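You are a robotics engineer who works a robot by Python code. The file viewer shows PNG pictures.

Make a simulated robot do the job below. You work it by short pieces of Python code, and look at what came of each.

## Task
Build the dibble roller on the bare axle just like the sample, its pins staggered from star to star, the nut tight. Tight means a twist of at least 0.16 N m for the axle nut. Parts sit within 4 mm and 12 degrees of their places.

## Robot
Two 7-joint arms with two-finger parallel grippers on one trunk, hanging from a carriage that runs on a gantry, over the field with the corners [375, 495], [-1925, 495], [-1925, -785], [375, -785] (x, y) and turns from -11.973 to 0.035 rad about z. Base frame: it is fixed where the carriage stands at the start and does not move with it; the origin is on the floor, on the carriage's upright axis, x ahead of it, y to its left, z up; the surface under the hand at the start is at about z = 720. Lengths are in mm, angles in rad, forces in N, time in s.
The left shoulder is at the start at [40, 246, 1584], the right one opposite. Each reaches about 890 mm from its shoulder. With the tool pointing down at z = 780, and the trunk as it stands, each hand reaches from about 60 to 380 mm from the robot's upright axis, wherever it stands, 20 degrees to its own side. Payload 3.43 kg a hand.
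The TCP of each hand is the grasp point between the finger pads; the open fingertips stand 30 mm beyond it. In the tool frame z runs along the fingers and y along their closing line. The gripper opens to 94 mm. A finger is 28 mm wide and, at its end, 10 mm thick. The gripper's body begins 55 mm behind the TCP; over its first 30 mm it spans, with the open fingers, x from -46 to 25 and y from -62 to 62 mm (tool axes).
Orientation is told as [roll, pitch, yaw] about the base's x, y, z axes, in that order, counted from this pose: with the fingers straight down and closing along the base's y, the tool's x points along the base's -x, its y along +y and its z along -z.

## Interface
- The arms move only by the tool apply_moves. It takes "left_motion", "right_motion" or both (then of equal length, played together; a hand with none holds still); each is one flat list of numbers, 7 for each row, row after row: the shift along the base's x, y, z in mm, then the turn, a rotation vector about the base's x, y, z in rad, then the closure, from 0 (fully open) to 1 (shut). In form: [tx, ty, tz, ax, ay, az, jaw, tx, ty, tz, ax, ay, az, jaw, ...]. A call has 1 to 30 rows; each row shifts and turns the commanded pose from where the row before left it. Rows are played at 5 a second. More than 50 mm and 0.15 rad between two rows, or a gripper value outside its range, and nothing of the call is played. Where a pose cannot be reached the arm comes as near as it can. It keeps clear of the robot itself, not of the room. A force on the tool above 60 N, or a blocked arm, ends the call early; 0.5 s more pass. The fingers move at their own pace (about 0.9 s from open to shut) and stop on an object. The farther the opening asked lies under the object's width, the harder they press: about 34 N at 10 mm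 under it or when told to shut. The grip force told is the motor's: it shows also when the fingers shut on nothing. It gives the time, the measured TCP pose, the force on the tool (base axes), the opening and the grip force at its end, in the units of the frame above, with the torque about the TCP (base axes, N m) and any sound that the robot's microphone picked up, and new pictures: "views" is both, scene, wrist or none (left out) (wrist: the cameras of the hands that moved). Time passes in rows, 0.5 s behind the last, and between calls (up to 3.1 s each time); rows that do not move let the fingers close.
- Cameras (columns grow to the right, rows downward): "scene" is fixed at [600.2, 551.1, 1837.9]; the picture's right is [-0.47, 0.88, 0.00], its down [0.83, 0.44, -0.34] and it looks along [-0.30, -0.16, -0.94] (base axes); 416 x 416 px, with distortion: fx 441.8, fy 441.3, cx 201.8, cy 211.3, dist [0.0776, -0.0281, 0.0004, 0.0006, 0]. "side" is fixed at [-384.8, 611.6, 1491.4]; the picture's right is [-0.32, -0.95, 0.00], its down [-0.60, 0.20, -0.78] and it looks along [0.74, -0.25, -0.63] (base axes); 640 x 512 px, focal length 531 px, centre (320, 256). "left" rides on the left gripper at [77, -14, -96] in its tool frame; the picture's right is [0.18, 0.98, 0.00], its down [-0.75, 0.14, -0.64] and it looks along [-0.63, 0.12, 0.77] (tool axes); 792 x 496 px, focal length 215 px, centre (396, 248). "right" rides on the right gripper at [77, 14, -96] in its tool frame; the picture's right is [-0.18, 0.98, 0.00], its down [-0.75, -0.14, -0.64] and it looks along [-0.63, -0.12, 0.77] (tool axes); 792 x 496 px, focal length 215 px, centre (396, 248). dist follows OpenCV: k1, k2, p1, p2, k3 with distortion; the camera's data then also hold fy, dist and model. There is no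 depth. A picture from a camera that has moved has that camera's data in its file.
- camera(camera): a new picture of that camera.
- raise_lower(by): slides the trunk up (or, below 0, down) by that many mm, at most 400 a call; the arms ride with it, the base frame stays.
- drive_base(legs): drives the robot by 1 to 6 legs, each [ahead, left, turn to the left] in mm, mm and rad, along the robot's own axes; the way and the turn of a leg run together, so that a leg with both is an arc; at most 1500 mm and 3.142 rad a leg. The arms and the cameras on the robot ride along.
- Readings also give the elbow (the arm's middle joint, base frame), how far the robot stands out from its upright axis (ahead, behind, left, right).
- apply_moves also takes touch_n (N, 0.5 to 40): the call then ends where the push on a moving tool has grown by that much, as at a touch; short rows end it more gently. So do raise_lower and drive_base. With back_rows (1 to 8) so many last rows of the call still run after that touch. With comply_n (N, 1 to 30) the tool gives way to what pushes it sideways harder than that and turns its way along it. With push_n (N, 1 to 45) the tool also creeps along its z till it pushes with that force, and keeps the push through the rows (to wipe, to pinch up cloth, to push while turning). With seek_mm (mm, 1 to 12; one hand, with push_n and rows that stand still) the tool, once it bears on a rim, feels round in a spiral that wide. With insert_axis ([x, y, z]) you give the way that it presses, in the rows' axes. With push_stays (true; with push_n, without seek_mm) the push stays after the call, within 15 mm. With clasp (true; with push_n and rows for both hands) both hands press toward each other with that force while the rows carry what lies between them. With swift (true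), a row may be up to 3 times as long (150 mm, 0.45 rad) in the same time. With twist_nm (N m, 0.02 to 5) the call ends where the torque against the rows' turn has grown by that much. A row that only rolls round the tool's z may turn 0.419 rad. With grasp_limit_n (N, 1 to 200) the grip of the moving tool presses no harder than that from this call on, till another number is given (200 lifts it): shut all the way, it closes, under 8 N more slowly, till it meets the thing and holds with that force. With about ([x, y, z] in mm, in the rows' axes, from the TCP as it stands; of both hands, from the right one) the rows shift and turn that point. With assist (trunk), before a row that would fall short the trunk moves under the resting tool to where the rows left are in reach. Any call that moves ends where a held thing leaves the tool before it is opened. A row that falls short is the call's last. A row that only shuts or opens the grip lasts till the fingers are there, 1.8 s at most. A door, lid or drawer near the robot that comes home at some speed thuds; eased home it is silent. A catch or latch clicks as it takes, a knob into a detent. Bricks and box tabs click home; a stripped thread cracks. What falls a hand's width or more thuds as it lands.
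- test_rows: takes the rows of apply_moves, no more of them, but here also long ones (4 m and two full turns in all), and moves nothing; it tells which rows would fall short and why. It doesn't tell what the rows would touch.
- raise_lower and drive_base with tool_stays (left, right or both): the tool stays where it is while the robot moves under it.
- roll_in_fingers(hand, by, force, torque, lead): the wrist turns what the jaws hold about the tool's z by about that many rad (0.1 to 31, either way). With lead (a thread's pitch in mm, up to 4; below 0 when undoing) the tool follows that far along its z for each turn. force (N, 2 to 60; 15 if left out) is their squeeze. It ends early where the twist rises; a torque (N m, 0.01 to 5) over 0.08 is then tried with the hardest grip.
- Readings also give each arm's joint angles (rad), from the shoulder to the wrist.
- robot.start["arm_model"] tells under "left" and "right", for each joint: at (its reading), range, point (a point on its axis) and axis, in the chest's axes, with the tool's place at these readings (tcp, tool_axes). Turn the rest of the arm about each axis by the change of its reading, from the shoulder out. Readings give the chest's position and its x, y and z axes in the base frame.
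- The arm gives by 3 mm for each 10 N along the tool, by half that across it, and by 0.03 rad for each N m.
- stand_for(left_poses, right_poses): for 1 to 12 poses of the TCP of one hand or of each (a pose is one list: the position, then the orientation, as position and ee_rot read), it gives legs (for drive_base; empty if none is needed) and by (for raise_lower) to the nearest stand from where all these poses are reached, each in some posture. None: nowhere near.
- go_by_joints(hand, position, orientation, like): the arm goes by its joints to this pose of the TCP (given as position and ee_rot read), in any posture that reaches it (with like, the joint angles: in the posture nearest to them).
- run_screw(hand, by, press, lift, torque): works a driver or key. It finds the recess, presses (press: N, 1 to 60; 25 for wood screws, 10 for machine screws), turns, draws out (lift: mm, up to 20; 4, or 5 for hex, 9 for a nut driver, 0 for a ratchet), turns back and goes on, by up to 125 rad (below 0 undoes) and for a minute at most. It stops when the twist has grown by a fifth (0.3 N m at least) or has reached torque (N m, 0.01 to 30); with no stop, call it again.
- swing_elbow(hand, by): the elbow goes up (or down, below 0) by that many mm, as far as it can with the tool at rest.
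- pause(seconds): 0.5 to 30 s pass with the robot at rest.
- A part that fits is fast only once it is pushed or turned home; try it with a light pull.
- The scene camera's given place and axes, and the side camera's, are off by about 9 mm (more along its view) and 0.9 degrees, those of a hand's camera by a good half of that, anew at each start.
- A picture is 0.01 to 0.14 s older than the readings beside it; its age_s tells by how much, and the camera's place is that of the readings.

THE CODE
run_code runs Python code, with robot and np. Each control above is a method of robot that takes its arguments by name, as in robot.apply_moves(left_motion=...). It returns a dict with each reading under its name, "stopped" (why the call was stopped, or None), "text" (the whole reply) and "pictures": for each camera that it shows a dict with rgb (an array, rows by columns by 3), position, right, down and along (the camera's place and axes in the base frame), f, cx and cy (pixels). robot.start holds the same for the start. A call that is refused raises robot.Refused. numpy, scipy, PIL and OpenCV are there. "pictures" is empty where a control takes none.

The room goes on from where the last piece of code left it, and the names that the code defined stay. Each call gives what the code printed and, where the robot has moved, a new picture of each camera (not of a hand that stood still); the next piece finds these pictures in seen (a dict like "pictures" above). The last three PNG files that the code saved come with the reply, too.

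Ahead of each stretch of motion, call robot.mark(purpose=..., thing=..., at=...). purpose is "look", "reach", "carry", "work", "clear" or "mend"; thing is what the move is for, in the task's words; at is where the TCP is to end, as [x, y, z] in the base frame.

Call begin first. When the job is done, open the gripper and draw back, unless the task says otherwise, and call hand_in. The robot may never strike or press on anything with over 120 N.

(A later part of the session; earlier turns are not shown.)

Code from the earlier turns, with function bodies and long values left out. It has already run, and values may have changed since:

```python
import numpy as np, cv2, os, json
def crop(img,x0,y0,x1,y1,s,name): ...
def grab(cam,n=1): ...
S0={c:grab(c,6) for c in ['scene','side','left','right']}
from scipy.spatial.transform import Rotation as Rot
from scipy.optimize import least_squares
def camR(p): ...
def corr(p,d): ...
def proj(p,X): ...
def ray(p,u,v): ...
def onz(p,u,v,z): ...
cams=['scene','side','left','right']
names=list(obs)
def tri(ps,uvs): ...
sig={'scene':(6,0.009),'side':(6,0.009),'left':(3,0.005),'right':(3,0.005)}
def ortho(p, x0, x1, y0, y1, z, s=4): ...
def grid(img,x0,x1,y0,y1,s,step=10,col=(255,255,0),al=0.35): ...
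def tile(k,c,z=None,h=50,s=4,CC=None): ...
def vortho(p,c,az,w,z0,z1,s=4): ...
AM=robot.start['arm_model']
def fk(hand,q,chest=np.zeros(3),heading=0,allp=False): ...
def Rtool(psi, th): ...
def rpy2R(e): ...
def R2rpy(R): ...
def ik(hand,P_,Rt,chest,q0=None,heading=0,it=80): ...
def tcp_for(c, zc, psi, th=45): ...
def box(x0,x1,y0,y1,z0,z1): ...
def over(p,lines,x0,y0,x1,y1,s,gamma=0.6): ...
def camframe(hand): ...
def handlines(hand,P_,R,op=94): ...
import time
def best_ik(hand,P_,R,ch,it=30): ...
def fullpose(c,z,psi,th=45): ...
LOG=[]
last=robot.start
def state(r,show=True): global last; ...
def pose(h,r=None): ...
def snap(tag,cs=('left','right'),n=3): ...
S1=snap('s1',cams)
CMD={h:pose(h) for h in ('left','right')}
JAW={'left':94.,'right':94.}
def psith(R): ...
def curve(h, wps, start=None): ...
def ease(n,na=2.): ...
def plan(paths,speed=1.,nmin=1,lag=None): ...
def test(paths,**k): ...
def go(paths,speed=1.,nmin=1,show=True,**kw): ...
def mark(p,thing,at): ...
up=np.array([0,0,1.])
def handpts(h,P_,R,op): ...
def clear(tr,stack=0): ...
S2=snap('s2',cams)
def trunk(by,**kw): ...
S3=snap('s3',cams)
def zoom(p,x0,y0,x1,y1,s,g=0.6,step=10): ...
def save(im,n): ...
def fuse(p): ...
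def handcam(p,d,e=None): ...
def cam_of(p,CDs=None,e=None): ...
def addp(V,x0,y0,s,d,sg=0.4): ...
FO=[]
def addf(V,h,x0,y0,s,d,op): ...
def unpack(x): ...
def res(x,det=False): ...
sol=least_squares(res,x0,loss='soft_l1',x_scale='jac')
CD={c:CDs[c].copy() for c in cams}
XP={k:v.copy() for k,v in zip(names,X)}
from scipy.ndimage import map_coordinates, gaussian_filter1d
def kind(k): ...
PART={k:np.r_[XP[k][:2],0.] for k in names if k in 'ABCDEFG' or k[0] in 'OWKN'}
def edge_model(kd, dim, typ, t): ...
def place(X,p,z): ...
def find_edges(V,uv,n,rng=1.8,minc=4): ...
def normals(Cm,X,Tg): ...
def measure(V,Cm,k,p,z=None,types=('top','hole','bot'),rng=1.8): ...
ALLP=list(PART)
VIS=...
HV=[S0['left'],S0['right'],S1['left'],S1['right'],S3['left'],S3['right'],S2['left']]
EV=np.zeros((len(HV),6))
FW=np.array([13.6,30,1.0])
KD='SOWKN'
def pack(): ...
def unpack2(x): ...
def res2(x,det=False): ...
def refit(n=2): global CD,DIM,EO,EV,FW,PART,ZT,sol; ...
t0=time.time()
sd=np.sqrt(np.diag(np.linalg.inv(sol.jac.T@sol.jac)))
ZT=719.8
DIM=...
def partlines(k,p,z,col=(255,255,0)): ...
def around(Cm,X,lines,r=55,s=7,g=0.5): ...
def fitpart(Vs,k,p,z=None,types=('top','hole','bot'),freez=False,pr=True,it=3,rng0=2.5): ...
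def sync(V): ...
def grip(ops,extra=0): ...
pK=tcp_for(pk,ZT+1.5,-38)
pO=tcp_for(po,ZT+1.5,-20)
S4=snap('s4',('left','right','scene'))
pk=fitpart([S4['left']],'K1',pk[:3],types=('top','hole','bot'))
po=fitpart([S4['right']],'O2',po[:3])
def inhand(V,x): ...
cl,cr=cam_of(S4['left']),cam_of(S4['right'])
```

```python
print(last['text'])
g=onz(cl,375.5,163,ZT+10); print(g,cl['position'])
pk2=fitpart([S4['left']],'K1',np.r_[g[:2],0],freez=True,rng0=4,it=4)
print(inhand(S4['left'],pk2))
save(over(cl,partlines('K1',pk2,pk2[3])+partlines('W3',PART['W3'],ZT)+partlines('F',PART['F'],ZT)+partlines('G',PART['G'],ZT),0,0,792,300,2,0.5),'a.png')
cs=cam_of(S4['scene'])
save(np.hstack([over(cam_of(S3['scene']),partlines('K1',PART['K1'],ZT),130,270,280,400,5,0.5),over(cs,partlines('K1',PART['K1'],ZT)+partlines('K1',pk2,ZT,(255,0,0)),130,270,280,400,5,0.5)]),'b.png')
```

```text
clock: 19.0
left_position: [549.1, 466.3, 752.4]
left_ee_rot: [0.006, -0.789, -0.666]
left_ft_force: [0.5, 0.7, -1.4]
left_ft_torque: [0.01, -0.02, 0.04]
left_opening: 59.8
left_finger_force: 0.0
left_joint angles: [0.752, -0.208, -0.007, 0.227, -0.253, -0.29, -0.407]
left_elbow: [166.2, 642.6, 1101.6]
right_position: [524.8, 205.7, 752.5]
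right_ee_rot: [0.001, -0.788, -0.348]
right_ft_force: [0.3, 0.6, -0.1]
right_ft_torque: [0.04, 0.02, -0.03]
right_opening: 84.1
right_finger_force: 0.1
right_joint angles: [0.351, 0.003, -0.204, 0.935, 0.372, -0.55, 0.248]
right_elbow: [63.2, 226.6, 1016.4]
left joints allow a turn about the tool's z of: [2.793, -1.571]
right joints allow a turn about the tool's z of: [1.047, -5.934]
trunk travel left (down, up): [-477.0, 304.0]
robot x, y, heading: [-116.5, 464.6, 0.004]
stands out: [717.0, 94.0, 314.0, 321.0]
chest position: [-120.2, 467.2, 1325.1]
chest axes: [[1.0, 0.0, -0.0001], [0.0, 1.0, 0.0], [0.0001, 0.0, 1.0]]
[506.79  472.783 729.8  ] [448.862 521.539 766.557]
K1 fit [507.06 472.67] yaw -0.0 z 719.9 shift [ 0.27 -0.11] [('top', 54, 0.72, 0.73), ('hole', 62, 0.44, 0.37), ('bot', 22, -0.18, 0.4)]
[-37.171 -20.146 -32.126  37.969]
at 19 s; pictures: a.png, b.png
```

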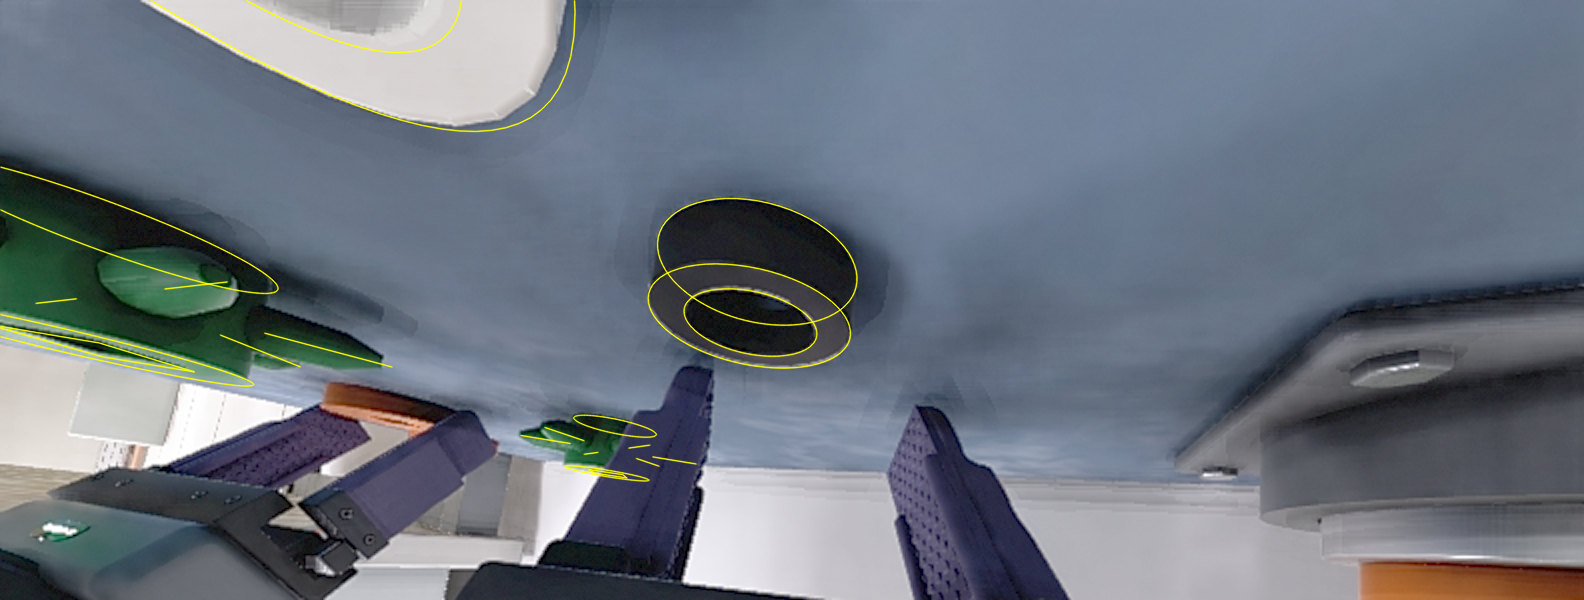

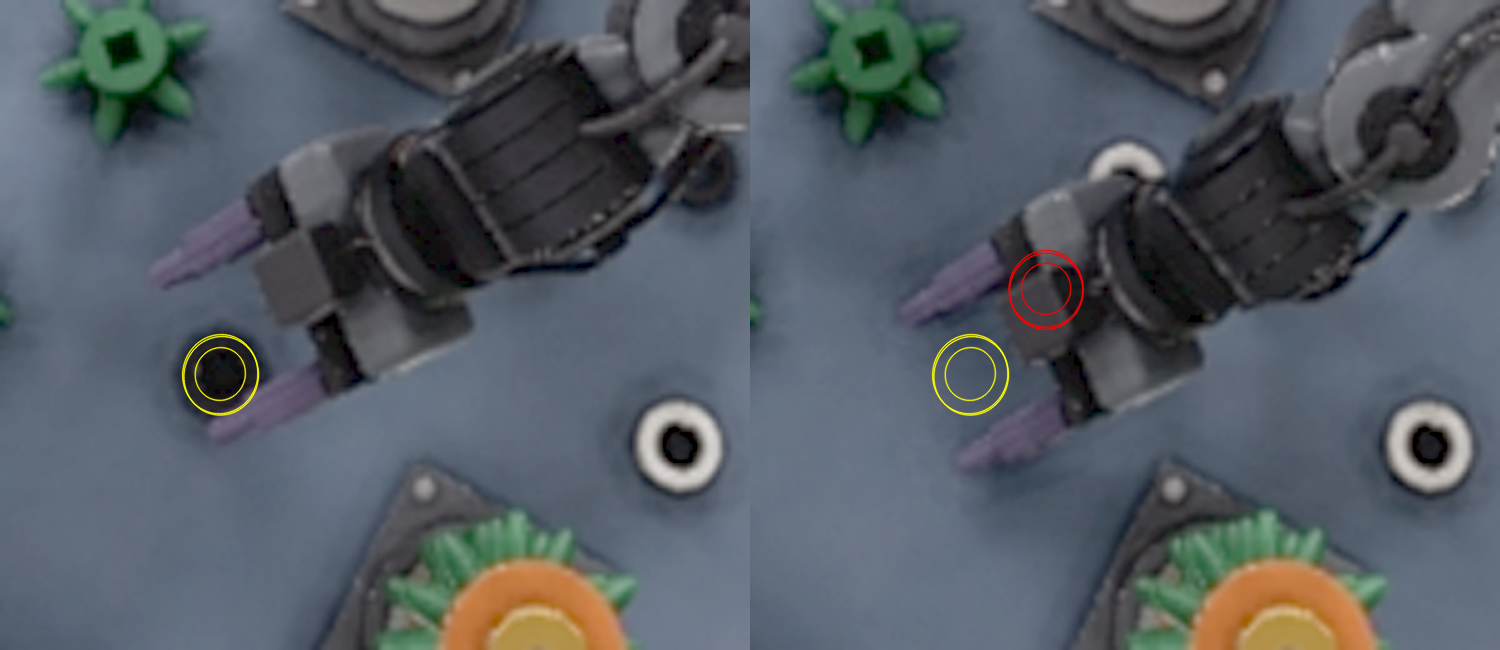

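```python
sync(S4)
PART['K1']=pk2[:3].copy()
pK=tcp_for(pk2,ZT+1.5,-38); P0=CMD['left'][0]
a=np.radians(-38); lat=np.array([-np.sin(a),np.cos(a),0])
paths={'left':[(P0+up*16-lat*14,-38,45,62),(pK+up*16,-38,45,62),(pK,-38,45,62)]}
tr=test(paths,speed=0.3); clear(tr)
mark('mend','black ring that had shifted (left hand); grip the orange end disc (right hand)',pK)
m,e,tr=plan(paths,speed=0.3); n=len(m['left_motion'])//7
m['right_motion']=[0,0,0,0,0,0,1-46/94]*n
r=state(robot.apply_moves(**m)); JAW['right']=46; JAW['left']=62; CMD['left']=e['left'][:2]
S5=snap('s5',('left','right','scene'))
pk=fitpart([S5['left']],'K1',pk2[:3]); po=fitpart([S5['right']],'O2',po[:3],freez=True)
print(inhand(S5['left'],pk),inhand(S5['right'],po))
cl,cr=cam_of(S5['left']),cam_of(S5['right'])
save(np.hstack([around(cl,np.r_[pk[:2],725],partlines('K1',pk,ZT),r=75,s=5),around(cr,np.r_[po[:2],725],partlines('O2',po,po[3]),r=75,s=5)]),'a.png')
```

```text
rows 8
every row is in reach
left {'axle': 53, 'sample': 47, 'white': 378, 'table': -3}
t=21.1 stopped=None
  left [497.1, 481.1, 752.3] [-0.004, -0.784, -0.661] F [-0.2, 0.0, 1.1] T [0.02, 0.06, -0.01] open 61.0 0.1 q [0.38, -0.154, -0.124, 0.859, -0.312, -0.536, -0.26] el [73.5, 658.5, 1025.1]
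  right [525.9, 205.4, 752.2] [0.001, -0.788, -0.348] F [-0.4, -0.6, 0.8] T [0.01, -0.03, -0.02] open 56.3 33.7 q [0.351, 0.003, -0.202, 0.934, 0.37, -0.55, 0.248] el [66.2, 225.3, 1017.5]
  chest [-120.2, 467.2, 1325.2]
K1 fit [510.32 472.3 ] yaw -0.0 z 719.8 shift [ 3.25 -0.37] [('top', 61, -0.0, 0.37), ('hole', 56, 0.11, 0.34), ('bot', 13, -0.69, 0.74)]
O2 fit [537.25 201.46] yaw 47.4 z 720.2 shift [1.46 0.35] [('top', 64, -0.09, 0.43), ('hole', 40, 0.09, 0.13), ('bot', 12, 0.21, 0.6)]
[ 15.093   0.978 -33.794  38.02 ] [ 12.53   -0.073 -31.924  67.311]
at 21 s; pictures: scene, right, left, side, a.png
```

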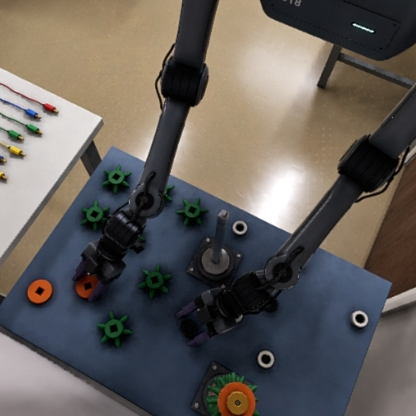

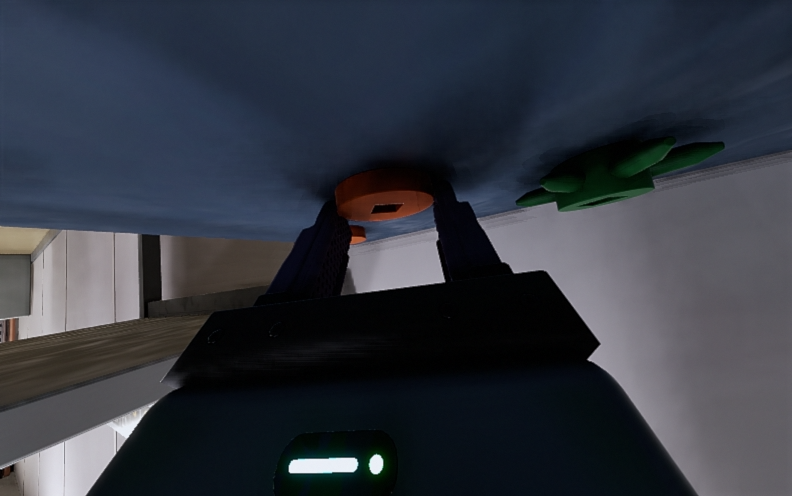

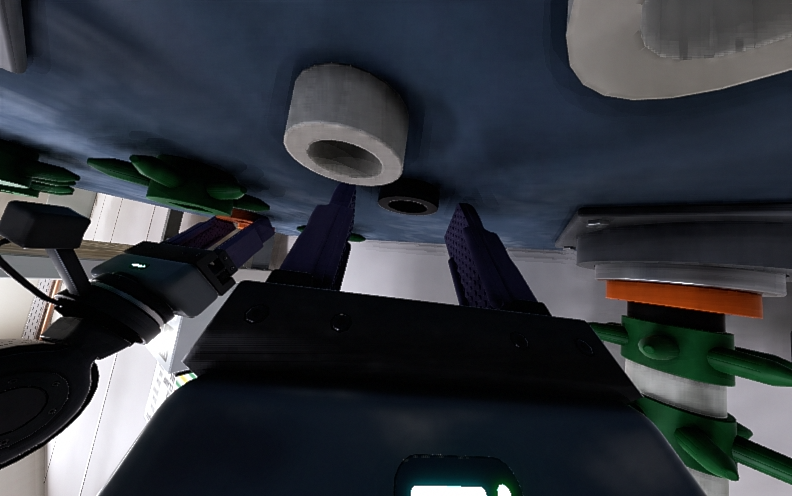

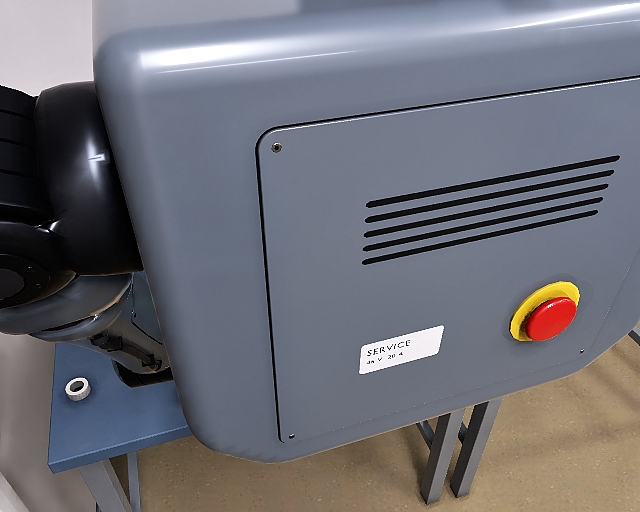

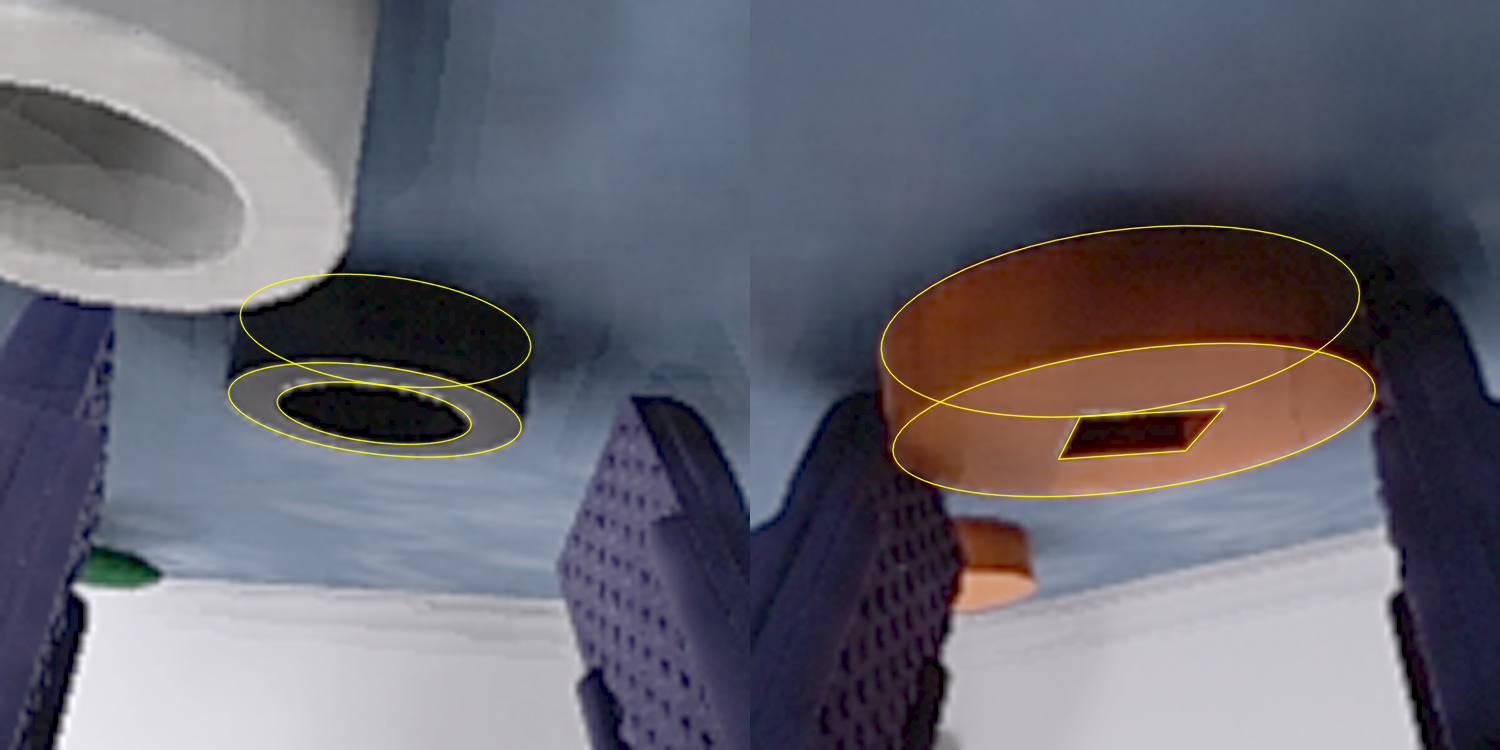

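```python
def fitpart(Vs,k,p,z=None,types=('top','hole','bot'),freez=False,pr=True,it=3,rng0=2.5,Cs=None,bias=0.3):
    z=ZT if z is None else z; x=np.r_[p[:3],z]; Cs=Cs or [cam_of(V) for V in Vs]; kd=kind(k); x00=x.copy()
    sz=(3 if freez is True else freez) if freez else 0.01
    for i in range(it):
        M=[(Cm,m) for V,Cm in zip(Vs,Cs) for m in measure(V,Cm,k,x[:3],x[3],types,rng=rng0 if i==0 else 1.5)]
        def f(y,raw=False):
            r=[]
            for Cm,(V,_,typ,t,m,nn) in M:
                e=((proj(Cm,place(edge_model(kd,DIM[kd],typ,t)[0],y[:3],y[3]))-m)*nn).sum(1)
                r.append(e if raw else (e-bias*e.mean())/0.25)
            if raw: return r
            return np.r_[np.concatenate(r),(y[3]-z)/sz,(y[2]-p[2])/(0.2 if kd in 'SO' else 1e-4),(y[:2]-x00[:2])/10]
        x=least_squares(f,x,loss='soft_l1',x_scale=[1,1,.05,1]).x
    if pr: print(k,'fit',x[:2].round(2),'yaw %.1f z %.1f'%(np.degrees(x[2]),x[3]),'shift',(x[:2]-p[:2]).round(2),[(m[2],len(e),round(float(e.mean()),2),round(float(e.std()),2)) for (_,m),e in zip(M,f(x,True))])
    return x
x=fitpart([S5['left']],'K1',pk2[:3],freez=True); print(inhand(S5['left'],x))
x=fitpart([S5['left']],'W3',PART['W3'],freez=True,rng0=4)
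print(cl['Pe'],CMD['left'][0],psith(cl['Re']))
for V,k in((S4['left'],'K1'),):
    x=fitpart([V],'K1',pk2[:3],freez=True)
save(over(cl,partlines('W3',PART['W3'],ZT)+partlines('W4',PART['W4'],ZT)+handlines('right',cr['Pe'],cr['Re'],56),0,0,792,400,2,0.5),'a.png')
mark('reach','black ring',CMD['left'][0])
r=grip({'left':24})
S6=snap('s6',('left',))
x=fitpart([S6['left']],'K1',pk2[:3],freez=True); print(inhand(S6['left'],x))
cl=cam_of(S6['left'])
save(around(cl,np.r_[x[:2],725],partlines('K1',x,x[3]),r=60,s=8),'b.png')
```

```text
K1 fit [509.22 472.89] yaw -0.0 z 720.2 shift [2.16 0.22] [('top', 62, 0.14, 0.33), ('hole', 56, 0.2, 0.33), ('bot', 13, -0.44, 0.77)]
[ 13.872   0.77  -33.403  38.02 ]
W3 fit [444.29 485.44] yaw 2.3 z 721.1 shift [-0.93  1.02] [('top', 59, -0.31, 0.52), ('hole', 55, 0.62, 0.37), ('bot', 18, -0.18, 0.49)]
[497.822 480.83  753.595] [498.147 479.64  752.413] (np.float64(-38.02016164600097), np.float64(44.89423984663885))
K1 fit [507.54 472.13] yaw -0.0 z 719.5 shift [ 0.47 -0.54] [('top', 57, 0.52, 0.6), ('hole', 64, 0.28, 0.51), ('bot', 21, -0.59, 0.34)]
t=21.9 stopped=None
  left [497.3, 481.1, 751.9] [-0.004, -0.784, -0.661] F [0.1, 0.6, 1.3] T [-0.01, -0.02, 0.0] open 33.4 30.4 q [0.38, -0.154, -0.124, 0.855, -0.312, -0.532, -0.262] el [76.6, 658.2, 1026.4]
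  right [525.9, 205.4, 752.1] [0.001, -0.788, -0.348] F [-0.4, 0.3, -0.5] T [0.02, -0.02, 0.04] open 56.3 34.5 q [0.351, 0.003, -0.202, 0.934, 0.37, -0.55, 0.248] el [66.2, 225.3, 1017.5]
  chest [-120.1, 467.2, 1325.3]
K1 fit [511.29 470.62] yaw -0.0 z 720.0 shift [ 4.23 -2.05] [('top', 57, 0.11, 0.56), ('hole', 54, 0.23, 0.32), ('bot', 11, -0.68, 0.5)]
[ 16.707   0.164 -33.193  38.017]
at 22 s; pictures: scene, left, side, a.png, b.png
```

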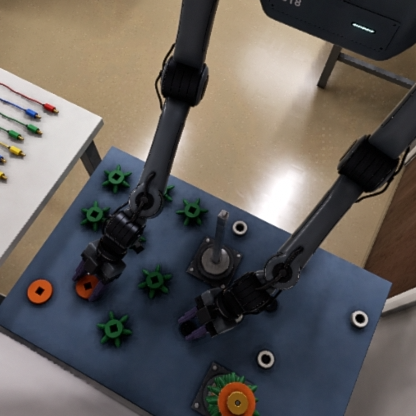

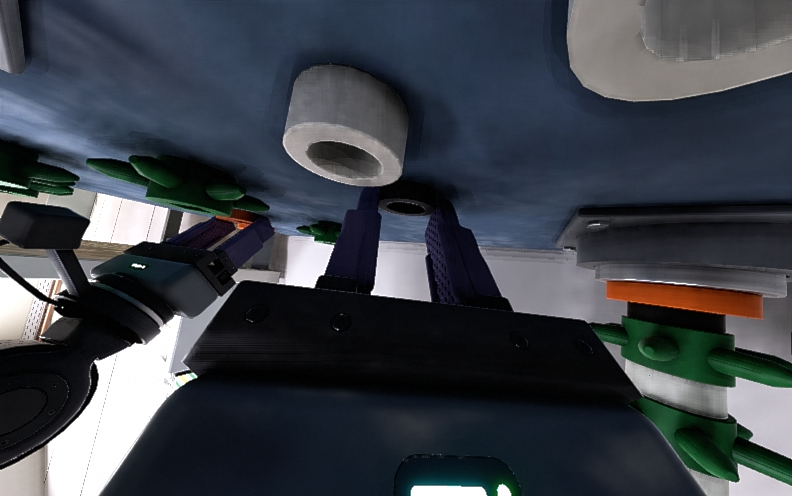

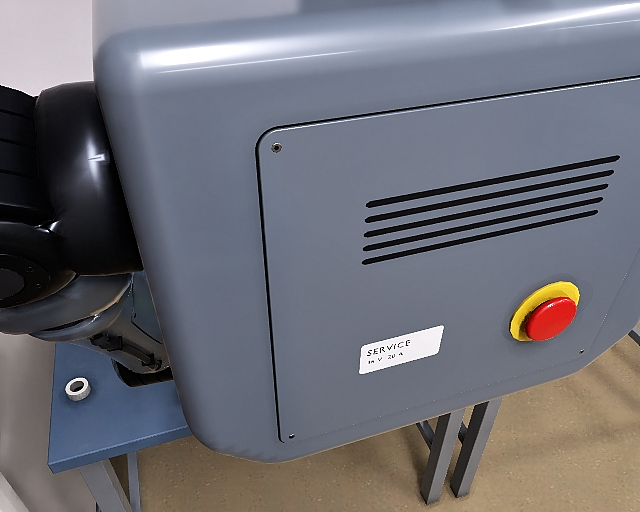

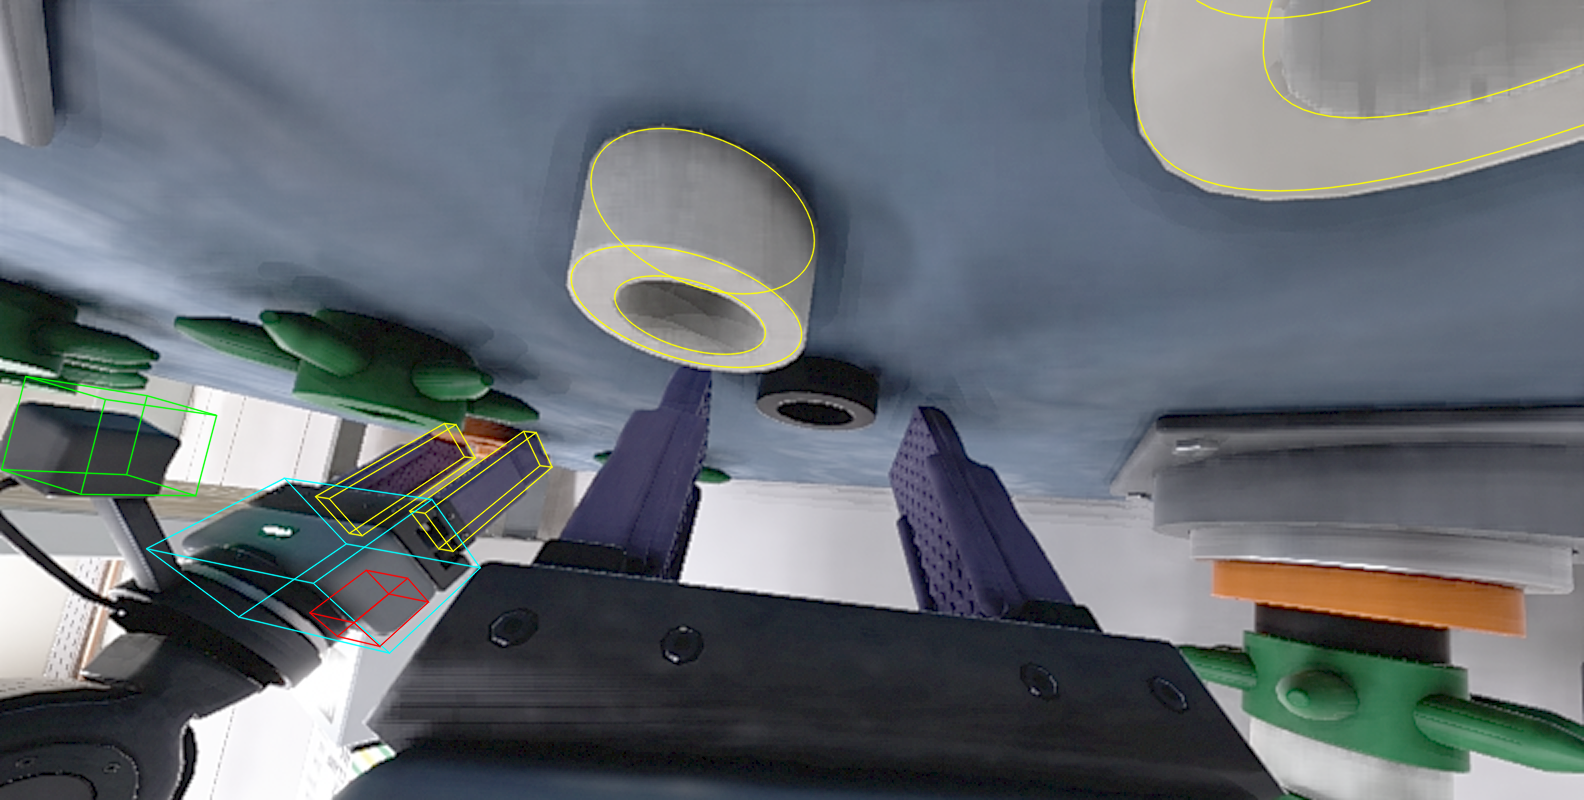

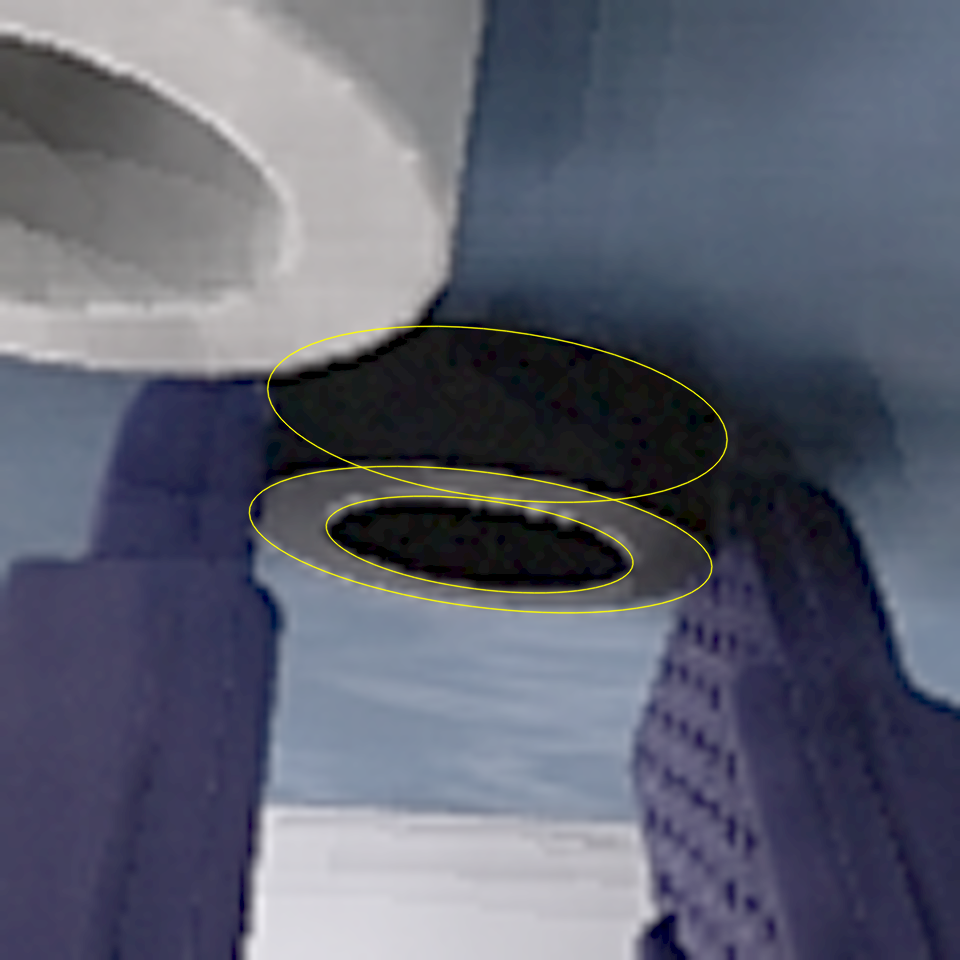

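```python
IH={'right':np.array([12.2,0,-32.3,67.3]),'left':np.array([14.5,0,-32.8,0])}
mark('carry','orange end disc (right hand) and black ring (left hand)',[320,451,1136])
r=trunk(80)
S7=snap('s7',('left','right','scene'))
# axle model: x,y,yaw,half width,top z
AXM=np.array([331.2,455.5,0.,8.,1082.])
def axle_corners(a):
    c,s=np.cos(a[2]),np.sin(a[2]); return np.array([[a[0]+a[3]*(c*i-s*j),a[1]+a[3]*(s*i+c*j)] for i,j in((1,1),(-1,1),(-1,-1),(1,-1))])
def axlelines(a,z0=758,col=(255,0,255),ch=1.5):
    K=axle_corners(a); L=[np.array([[*k,z0],[*k,a[4]-ch]]) for k in K]
    L.append(np.c_[np.r_[K,K[:1]],np.full(5,a[4]-ch)]); b=a.copy(); b[3]-=ch; K=axle_corners(b); L.append(np.c_[np.r_[K,K[:1]],np.full(5,a[4])])
    L.append(np.array([[a[0],a[1],a[4]],[a[0],a[1],a[4]+15]]))
    return [(l,col) for l in L]
def axle_edges(V,Cm,a,z0,z1,rng=2.0,n=24,mid=True):
    K=axle_corners(a); d=K-Cm['position'][:2]; m=d.mean(0); ang=np.arctan2(m[0]*d[:,1]-m[1]*d[:,0],d@m)
    idx=[ang.argmin(),ang.argmax()]; nr=np.linalg.norm(d,axis=1).argmin()
    if mid and nr not in idx and min(ang[nr]-ang.min(),ang.max()-ang[nr])*Cm['f']>4: idx.append(nr)
    out=[]
    for i in idx:
        zs=np.linspace(z0,z1,n); X=np.c_[np.tile(K[i],(n,1)),zs]; uv,nn=normals(Cm,X,np.tile(up,(n,1))); mm,ok,b=find_edges(V,uv,nn,rng,minc=3)
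        if ok.sum()>3: out.append((Cm,i,zs[ok],mm[ok],nn[ok]))
    return out
def fitaxle(items,a,free=(0,1,2,3),pr=True,rng0=2.5,prior=(10,10,.2,1)):
    a=a.copy(); a0=a.copy(); free=list(free)
    for it in range(3):
        M=[m for V,Cm,z0,z1 in items for m in axle_edges(V,Cm,a,z0,z1,rng0 if it==0 else 1.4)]
        def f(y,raw=False):
            b=a.copy(); b[free]=y; K=axle_corners(b)
            r=[((proj(Cm,np.c_[np.tile(K[i],(len(zs),1)),zs])-m)*nn).sum(1) for Cm,i,zs,m,nn in M]
            return r if raw else np.r_[np.concatenate(r)/0.3,(y-a0[free])/np.array(prior)[free]]
        a[free]=least_squares(f,a[free],loss='soft_l1').x
    if pr: print('axle',a[:2].round(2),'yaw %.1f hw %.2f'%(np.degrees(a[2]),a[3]),[(m[0]['cam'],int(m[1]),len(e),round(float(e.mean()),2),round(float(e.std()),2)) for m,e in zip(M,f(a[free],True))])
    return a
CA=unpack2(pack())[-1]
AXM=fitaxle([(V,CA[id(V)],800,1075) for V in (S1['left'],S0['side'],S0['scene'])],AXM)
save(np.hstack([around(CA[id(S1['left'])],np.r_[AXM[:2],1070],axlelines(AXM),r=35,s=10,g=.8),around(CA[id(S0['side'])],np.r_[AXM[:2],1070],axlelines(AXM),r=25,s=14,g=.8)]),'a.png')
AX=AXM[:2].copy(); SAMPLE=np.array([599.8,615.2])
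def target(h,c,zb,psi,th=45):
    a=np.radians(psi); ih=IH[h]
    return np.array([c[0]-ih[0]*np.cos(a)+ih[1]*np.sin(a),c[1]-ih[0]*np.sin(a)-ih[1]*np.cos(a),zb-ih[2]])
pR=target('right',AX,1105,22.7); WL=np.array([310,605,1135.])
paths={'right':[(np.array([430,260,1120.]),0,45,46),(np.array([350,370,1145.]),18,45,46),(pR,22.7,45,46)],'left':[(np.array([470,540,1000.]),-38,45,24),(WL,-42,45,24)]}
tr=test(paths); clear(tr)
```

```text
t=23.5 stopped=None
  left [497.9, 478.9, 832.8] [-0.004, -0.784, -0.661] F [0.1, -0.4, -0.2] T [0.0, 0.0, 0.0] open 33.3 30.4 q [0.382, -0.159, -0.117, 0.852, -0.311, -0.534, -0.271] el [74.9, 655.5, 1105.6]
  right [525.0, 205.4, 830.8] [0.003, -0.787, -0.349] F [-0.4, -1.2, -0.3] T [-0.01, -0.01, 0.02] open 56.3 34.0 q [0.353, 0.009, -0.211, 0.93, 0.368, -0.55, 0.258] el [66.7, 223.1, 1097.1]
  chest [-119.5, 466.0, 1405.4]
   left reading-cmd [-0.2 -0.7  0.4]
   right reading-cmd [ 0.2 -0.5 -1.5]
axle [333.41 454.1 ] yaw 0.4 hw 7.78 [('left', 2, 23, -0.03, 0.32), ('left', 0, 23, -0.06, 0.28), ('left', 1, 24, 0.04, 0.21), ('side', 2, 24, 0.1, 0.21), ('side', 0, 18, 0.23, 0.24), ('scene', 1, 22, 0.18, 0.31), ('scene', 3, 24, 0.04, 0.19)]
rows 14
every row is in reach
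right {'axle': 5, 'sample': 244, 'white': 135, 'table': 87}
left {'axle': 62, 'sample': 70, 'white': 414, 'table': 85}
hands 75
at 23 s; pictures: scene, right, left, side, a.png
```

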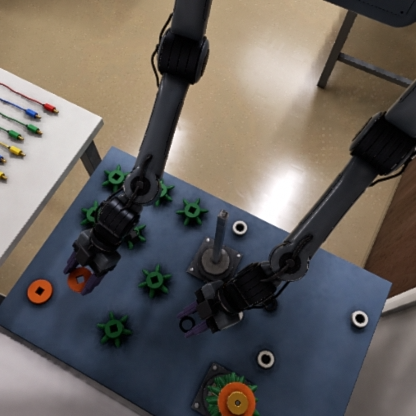

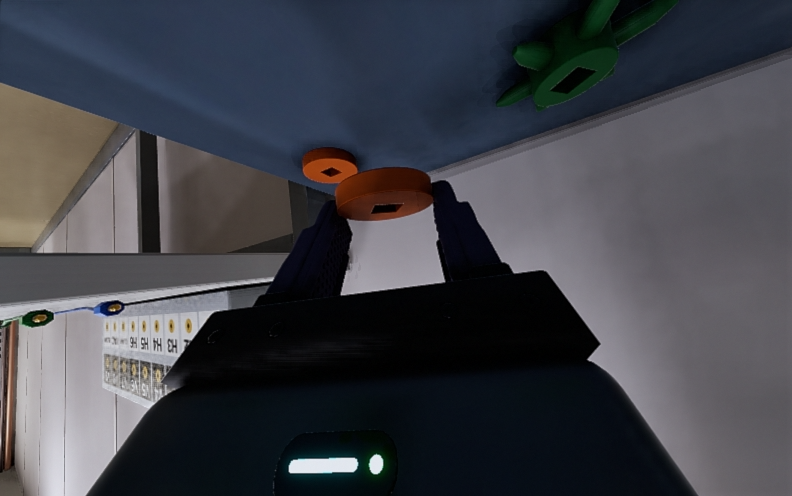

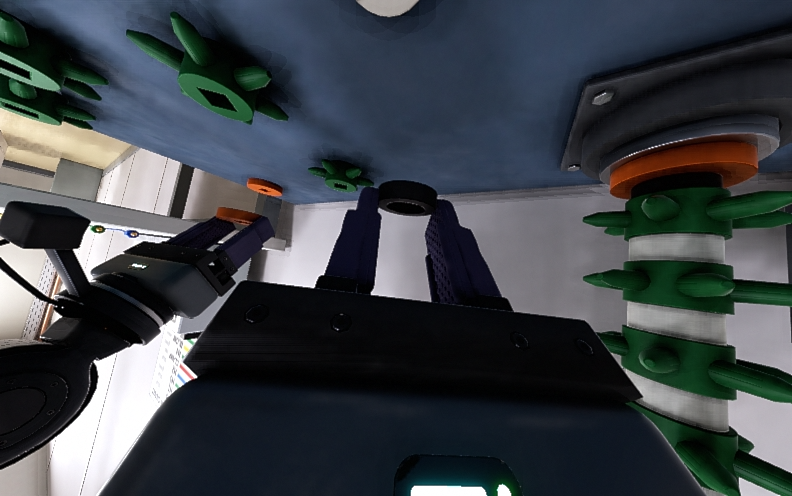

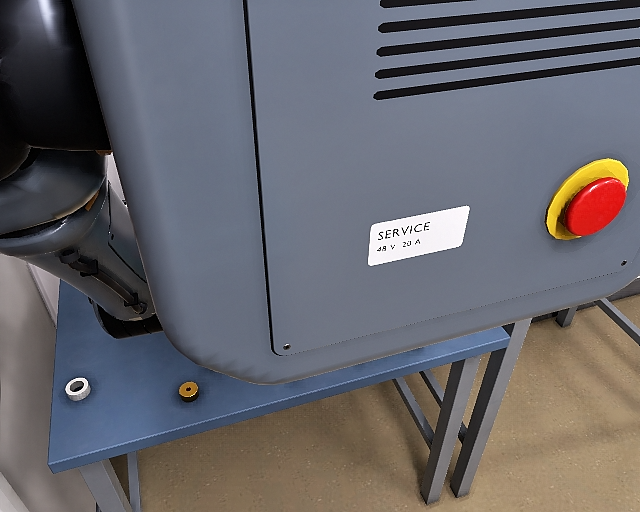

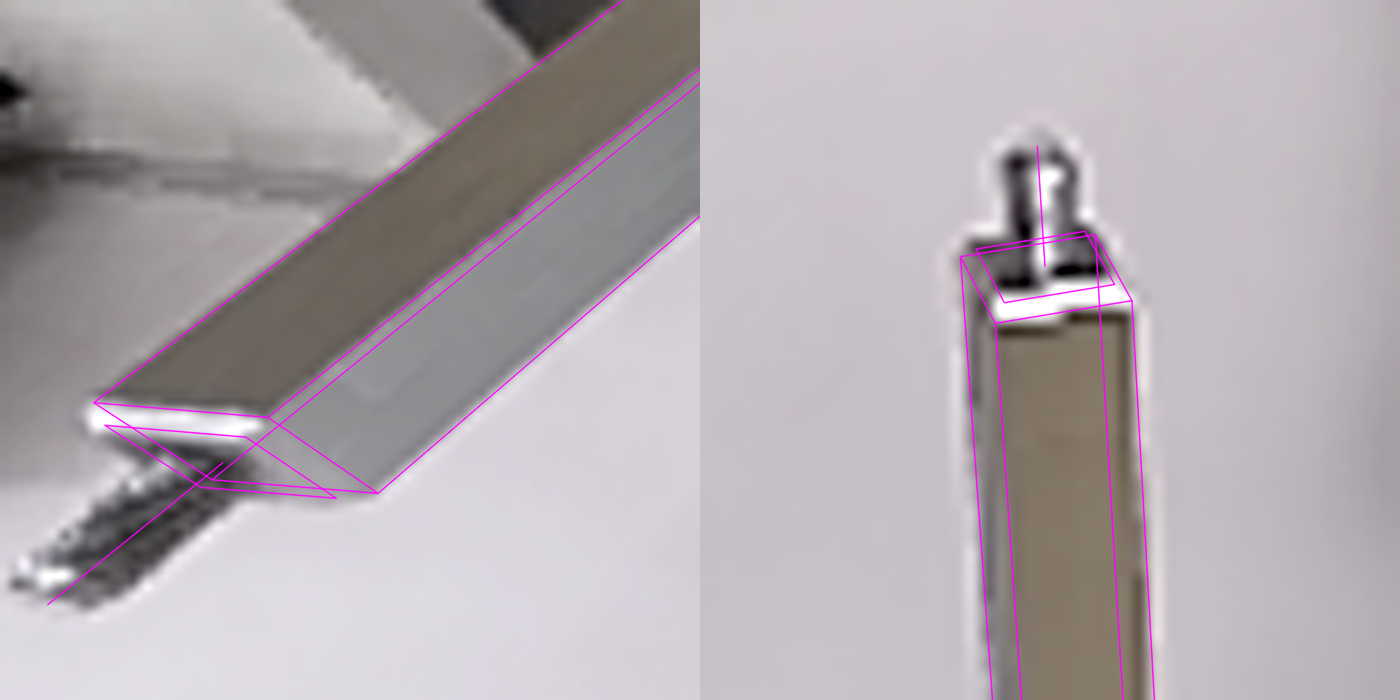

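```python
def clear(tr,stack=0):
    for h,T_ in tr.items():
        m=dict(axle=1e3,sample=1e3,white=1e3,table=1e3)
        for P_,R,op in T_:
            X=handpts(h,P_,R,max(op,34))
            def cyl(c,r,top): 
                d=np.linalg.norm(X[:,:2]-c,axis=1)-r; return np.min(np.hypot(np.maximum(d,0),np.maximum(X[:,2]-top,0)))
            m['axle']=min(m['axle'],cyl(AX,11,1084),cyl(AX,4,1099),cyl(AX,45,max(stack,757))); m['sample']=min(m['sample'],cyl(SAMPLE,46,1102))
            m['white']=min(m['white'],np.min(np.hypot(np.maximum(X[:,1]-30,0),np.maximum(X[:,2]-833,0)))); m['table']=min(m['table'],X[:,2].min()-ZT)
        print(h,{k:round(float(v)) for k,v in m.items()})
    if len(tr)==2:
        print('hands',round(min(np.min(np.linalg.norm(handpts('left',*a)[:,None]-handpts('right',*b)[None],axis=2)) for a,b in zip(tr['left'],tr['right']))))
sync(S7)
pR=target('right',AX,1106,22.7)
paths={'right':[(np.array([440,260,1130.]),0,45,46),(pR+[5,-25,35],22.7,45,46),(pR,22.7,45,46)],'left':[(np.array([470,540,1000.]),-38,45,24),(WL,-42,45,24)]}
tr=test(paths); clear(tr)
mark('carry','orange end disc',pR)
r=go(paths,speed=0.9)
S8=snap('s8',('left','right','scene'))
```

```text
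rows 14
every row is in reach
right {'axle': 20, 'sample': 244, 'white': 133, 'table': 91}
left {'axle': 61, 'sample': 71, 'white': 410, 'table': 89}
hands 76
t=27.0 stopped=stopped in row 15 (left hand): the arm was blocked (forearm on something outside); the commanded pose is now the measured one
  left [319.9, 601.2, 1128.7] [0.012, -0.785, -0.733] F [0.0, 0.7, -0.3] T [0.0, 0.01, 0.02] open 33.3 30.1 q [0.278, 0.571, -0.229, 2.292, -1.461, -0.726, 1.484] el [27.4, 890.6, 1138.9]
  right [326.2, 439.8, 1147.9] [-0.006, -0.784, 0.39] F [-0.2, 0.2, -0.8] T [-0.03, 0.0, 0.02] open 56.3 34.4 q [0.202, 0.244, -0.756, 2.279, 0.283, -1.534, 0.18] el [9.0, 156.3, 1080.8]
  chest [-119.1, 465.5, 1405.7]
   right reading-cmd [ 4.  -9.6  9.6] [-0.004 -0.    -0.01 ]
   left reading-cmd [ 9.9 -3.8 -6.3] [ 0.007 -0.005  0.009]
  TEXT: ["left joints allow a turn about the tool's z of: [4.538, -1.396]", "right joints allow a turn about the tool's z of: [3.316, -4.014]", 'the left forearm leant on something, up to 33 N', 'stops so far: 1', 'stopped in row 15 (left hand): the arm was blocked (forearm on something outside); the commanded pose is now the measured one']
at 27 s; pictures: scene, right, left, side
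```

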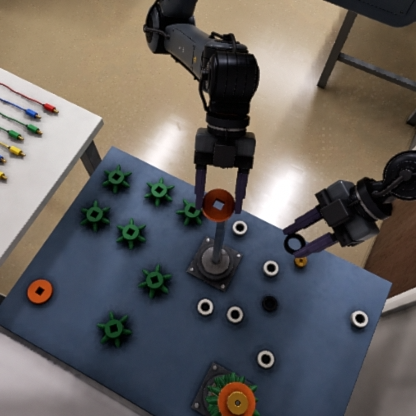

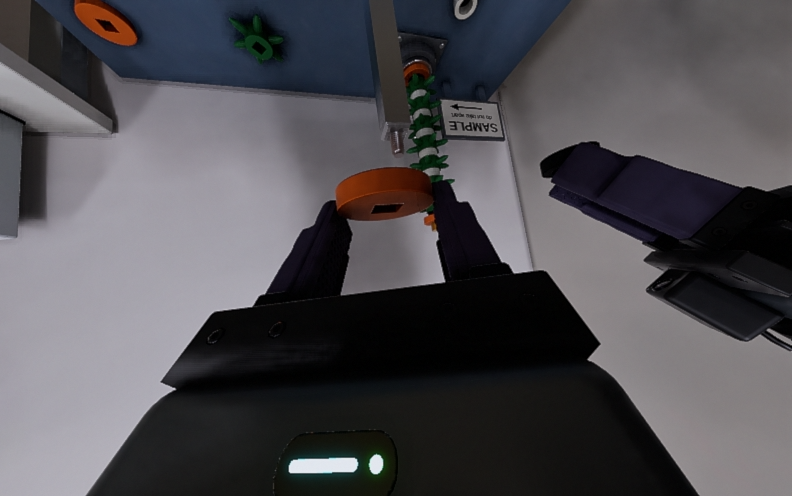

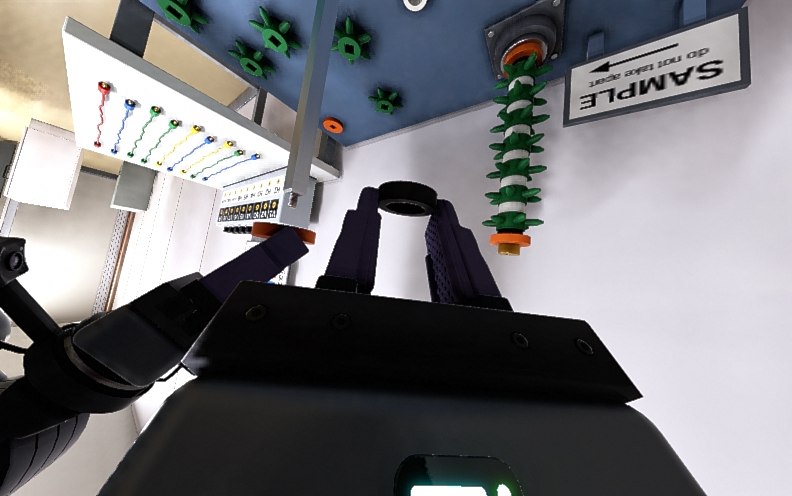

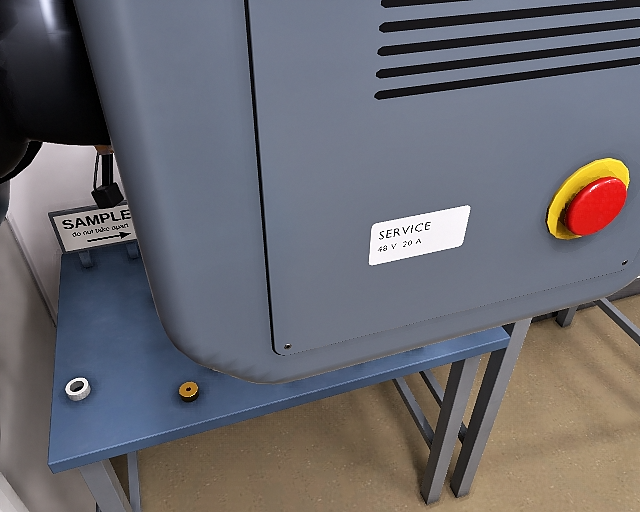

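```python
r=robot.test_rows(left_motion=[0,-20,-20,0,0,0,1-24/94]); print({k:v for k,v in r.items() if k!='pictures'})
def emul(h,q,tr,chest,k=0.0,qrest=None,W=None,sub=4):
    rg=np.array(AM[h]['range']); q=np.array(q,float); p0,R0_=fk(h,q,chest); out=[]
    W=np.ones(7) if W is None else W
    off=tr[0][0]-p0; Roff=R0_.T@tr[0][1]
    for (Pa,Ra,*_),(Pb,Rb,*_) in zip(tr[:-1],tr[1:]):
        for s in range(1,sub+1):
            Pt=Pa+(Pb-Pa)*s/sub-off; Rt=Rot.from_rotvec(Rot.from_matrix(Rb@Ra.T).as_rotvec()*s/sub).as_matrix()@Ra@Roff.T
            for it in range(3):
                p,R,pts,axs=fk(h,q,chest,0,True)
                e=np.r_[(Pt-p)/300,Rot.from_matrix(Rt@R.T).as_rotvec()]; J=np.vstack([np.cross(axs,p-pts).T/300,axs.T]); w=W.copy()
                for rep in range(3):
                    Ji=(J*w).T@np.linalg.inv((J*w)@J.T+1e-5*np.eye(6)); dq=Ji@e
                    if it==0 and k: dq+=(np.eye(7)-Ji@J)@(w*k/sub*(qrest-q))
                    bad=((q+dq<rg[:,0])|(q+dq>rg[:,1]))&(w>0)
                    if not bad.any(): break
                    w[bad]=0
                q=np.clip(q+dq,rg[:,0],rg[:,1])
        p,R,pts,axs=fk(h,q,chest,0,True); out.append((q.copy(),pts[3],np.linalg.norm(p-Pt)))
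    return out
def lin(h,a,b,n=12):
    Pa,Ra=pose(h,a);Pb,Rb=pose(h,b); A=np.array(psith(Ra));B=np.array(psith(Rb))
    return [(Pa+(Pb-Pa)*t,Rtool(*(A+(B-A)*t))) for t in np.linspace(0,1,n)]
for i,L in enumerate(LOG): print(i,L['clock'],L['left_joint angles'],L['right_joint angles'])
for i,j in ((0,1),(2,3),(3,4)):
    for h in ('left','right'):
        o=emul(h,LOG[i][h+'_joint angles'],lin(h,LOG[i],LOG[j]),np.array(LOG[i]['chest position']))
        print(i,h,o[-1][0].round(2),np.array(LOG[j][h+'_joint angles']),o[-1][1].round(),LOG[j][h+'_elbow'])
for h in ('left','right'):
    T_=[pose(h,LOG[-2])]+[t[:2] for t in tr[h]]
    o=emul(h,LOG[-2][h+'_joint angles'],T_,np.array(LOG[-2]['chest position']))
    for a in o[-6:]: print(h,a[0].round(2),a[1].round(),round(a[2],1))
    print(LOG[-1][h+'_joint angles'],LOG[-1][h+'_elbow'])
```

```text
{'stopped': None, 'text': 'every row is in reach', 'every row is in reach': ''}
0 10.1 [-0.522, -0.021, 0.108, 2.236, 0.25, -1.719, -0.353] [0.323, 0.12, 0.401, 1.326, -0.195, -1.672, -0.223]
1 13.7 [0.463, -0.206, -0.075, 0.935, -0.312, -0.705, -0.264] [0.267, 0.038, -0.239, 1.279, 0.468, -0.803, 0.147]
2 17.3 [0.463, -0.206, -0.075, 0.934, -0.311, -0.702, -0.265] [0.267, 0.038, -0.241, 1.278, 0.468, -0.801, 0.148]
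3 19.0 [0.752, -0.208, -0.007, 0.227, -0.253, -0.29, -0.407] [0.351, 0.003, -0.204, 0.935, 0.372, -0.55, 0.248]
4 21.1 [0.38, -0.154, -0.124, 0.859, -0.312, -0.536, -0.26] [0.351, 0.003, -0.202, 0.934, 0.37, -0.55, 0.248]
5 21.9 [0.38, -0.154, -0.124, 0.855, -0.312, -0.532, -0.262] [0.351, 0.003, -0.202, 0.934, 0.37, -0.55, 0.248]
6 23.5 [0.382, -0.159, -0.117, 0.852, -0.311, -0.534, -0.271] [0.353, 0.009, -0.211, 0.93, 0.368, -0.55, 0.258]
7 27.0 [0.278, 0.571, -0.229, 2.292, -1.461, -0.726, 1.484] [0.202, 0.244, -0.756, 2.279, 0.283, -1.534, 0.18]
0 left [ 0.46 -0.29  0.06  0.92 -0.24 -0.73 -0.46] [ 0.463 -0.206 -0.075  0.935 -0.312 -0.705 -0.264] [  93.  619. 1307.] [98.4, 643.0, 1300.1]
0 right [ 0.26  0.04 -0.24  1.29  0.46 -0.8   0.15] [ 0.267  0.038 -0.239  1.279  0.468 -0.803  0.147] [  37.  216. 1265.] [40.9, 216.6, 1267.4]
2 left [ 0.77 -0.21  0.04  0.19 -0.25 -0.28 -0.45] [ 0.752 -0.208 -0.007  0.227 -0.253 -0.29  -0.407] [ 175.  642. 1108.] [166.2, 642.6, 1101.6]
2 right [ 0.35  0.   -0.21  0.94  0.38 -0.56  0.25] [ 0.351  0.003 -0.204  0.935  0.372 -0.55   0.248] [  66.  224. 1017.] [63.2, 226.6, 1016.4]
3 left [ 0.37 -0.17 -0.08  0.86 -0.3  -0.54 -0.32] [ 0.38  -0.154 -0.124  0.859 -0.312 -0.536 -0.26 ] [  69.  652. 1026.] [73.5, 658.5, 1025.1]
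3 right [ 0.36  0.   -0.2   0.93  0.37 -0.55  0.25] [ 0.351  0.003 -0.202  0.934  0.37  -0.55   0.248] [  66.  226. 1018.] [66.2, 225.3, 1017.5]
left [ 0.16 -0.4   0.38  1.88 -1.33 -1.3   0.24] [  -2.  591. 1097.] 0.0
left [ 0.13 -0.4   0.38  1.96 -1.46 -1.3   0.37] [  -9.  591. 1096.] 10.0
left [ 0.07 -0.4   0.34  2.07 -1.46 -1.28  0.4 ] [ -29.  590. 1092.] 22.3
left [-0.01 -0.4   0.32  2.18 -1.46 -1.26  0.42] [ -52.  589. 1089.] 33.6
left [-0.07 -0.4   0.3   2.27 -1.46 -1.24  0.43] [ -71.  588. 1089.] 41.6
left [-0.09 -0.4   0.29  2.29 -1.46 -1.24  0.43] [ -78.  588. 1089.] 44.2
[0.278, 0.571, -0.229, 2.292, -1.461, -0.726, 1.484] [27.4, 890.6, 1138.9]
right [ 0.13  0.14 -0.36  2.16  0.32 -1.46 -0.03] [  -8.  183. 1075.] 0.0
right [ 0.13  0.15 -0.43  2.23  0.3  -1.52 -0.02] [  -6.  182. 1075.] 0.0
right [ 0.14  0.17 -0.53  2.28  0.29 -1.55  0.02] [  -5.  178. 1076.] 0.0
right [ 0.16  0.2  -0.64  2.3   0.27 -1.56  0.09] [  -0.  172. 1078.] 0.0
right [ 0.19  0.24 -0.75  2.28  0.26 -1.53  0.18] [   7.  161. 1082.] 0.0
right [ 0.21  0.26 -0.79  2.26  0.27 -1.51  0.22] [  10.  155. 1084.] 0.0
[0.202, 0.244, -0.756, 2.279, 0.283, -1.534, 0.18] [9.0, 156.3, 1080.8]
at 27 s; pictures: scene, side
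```

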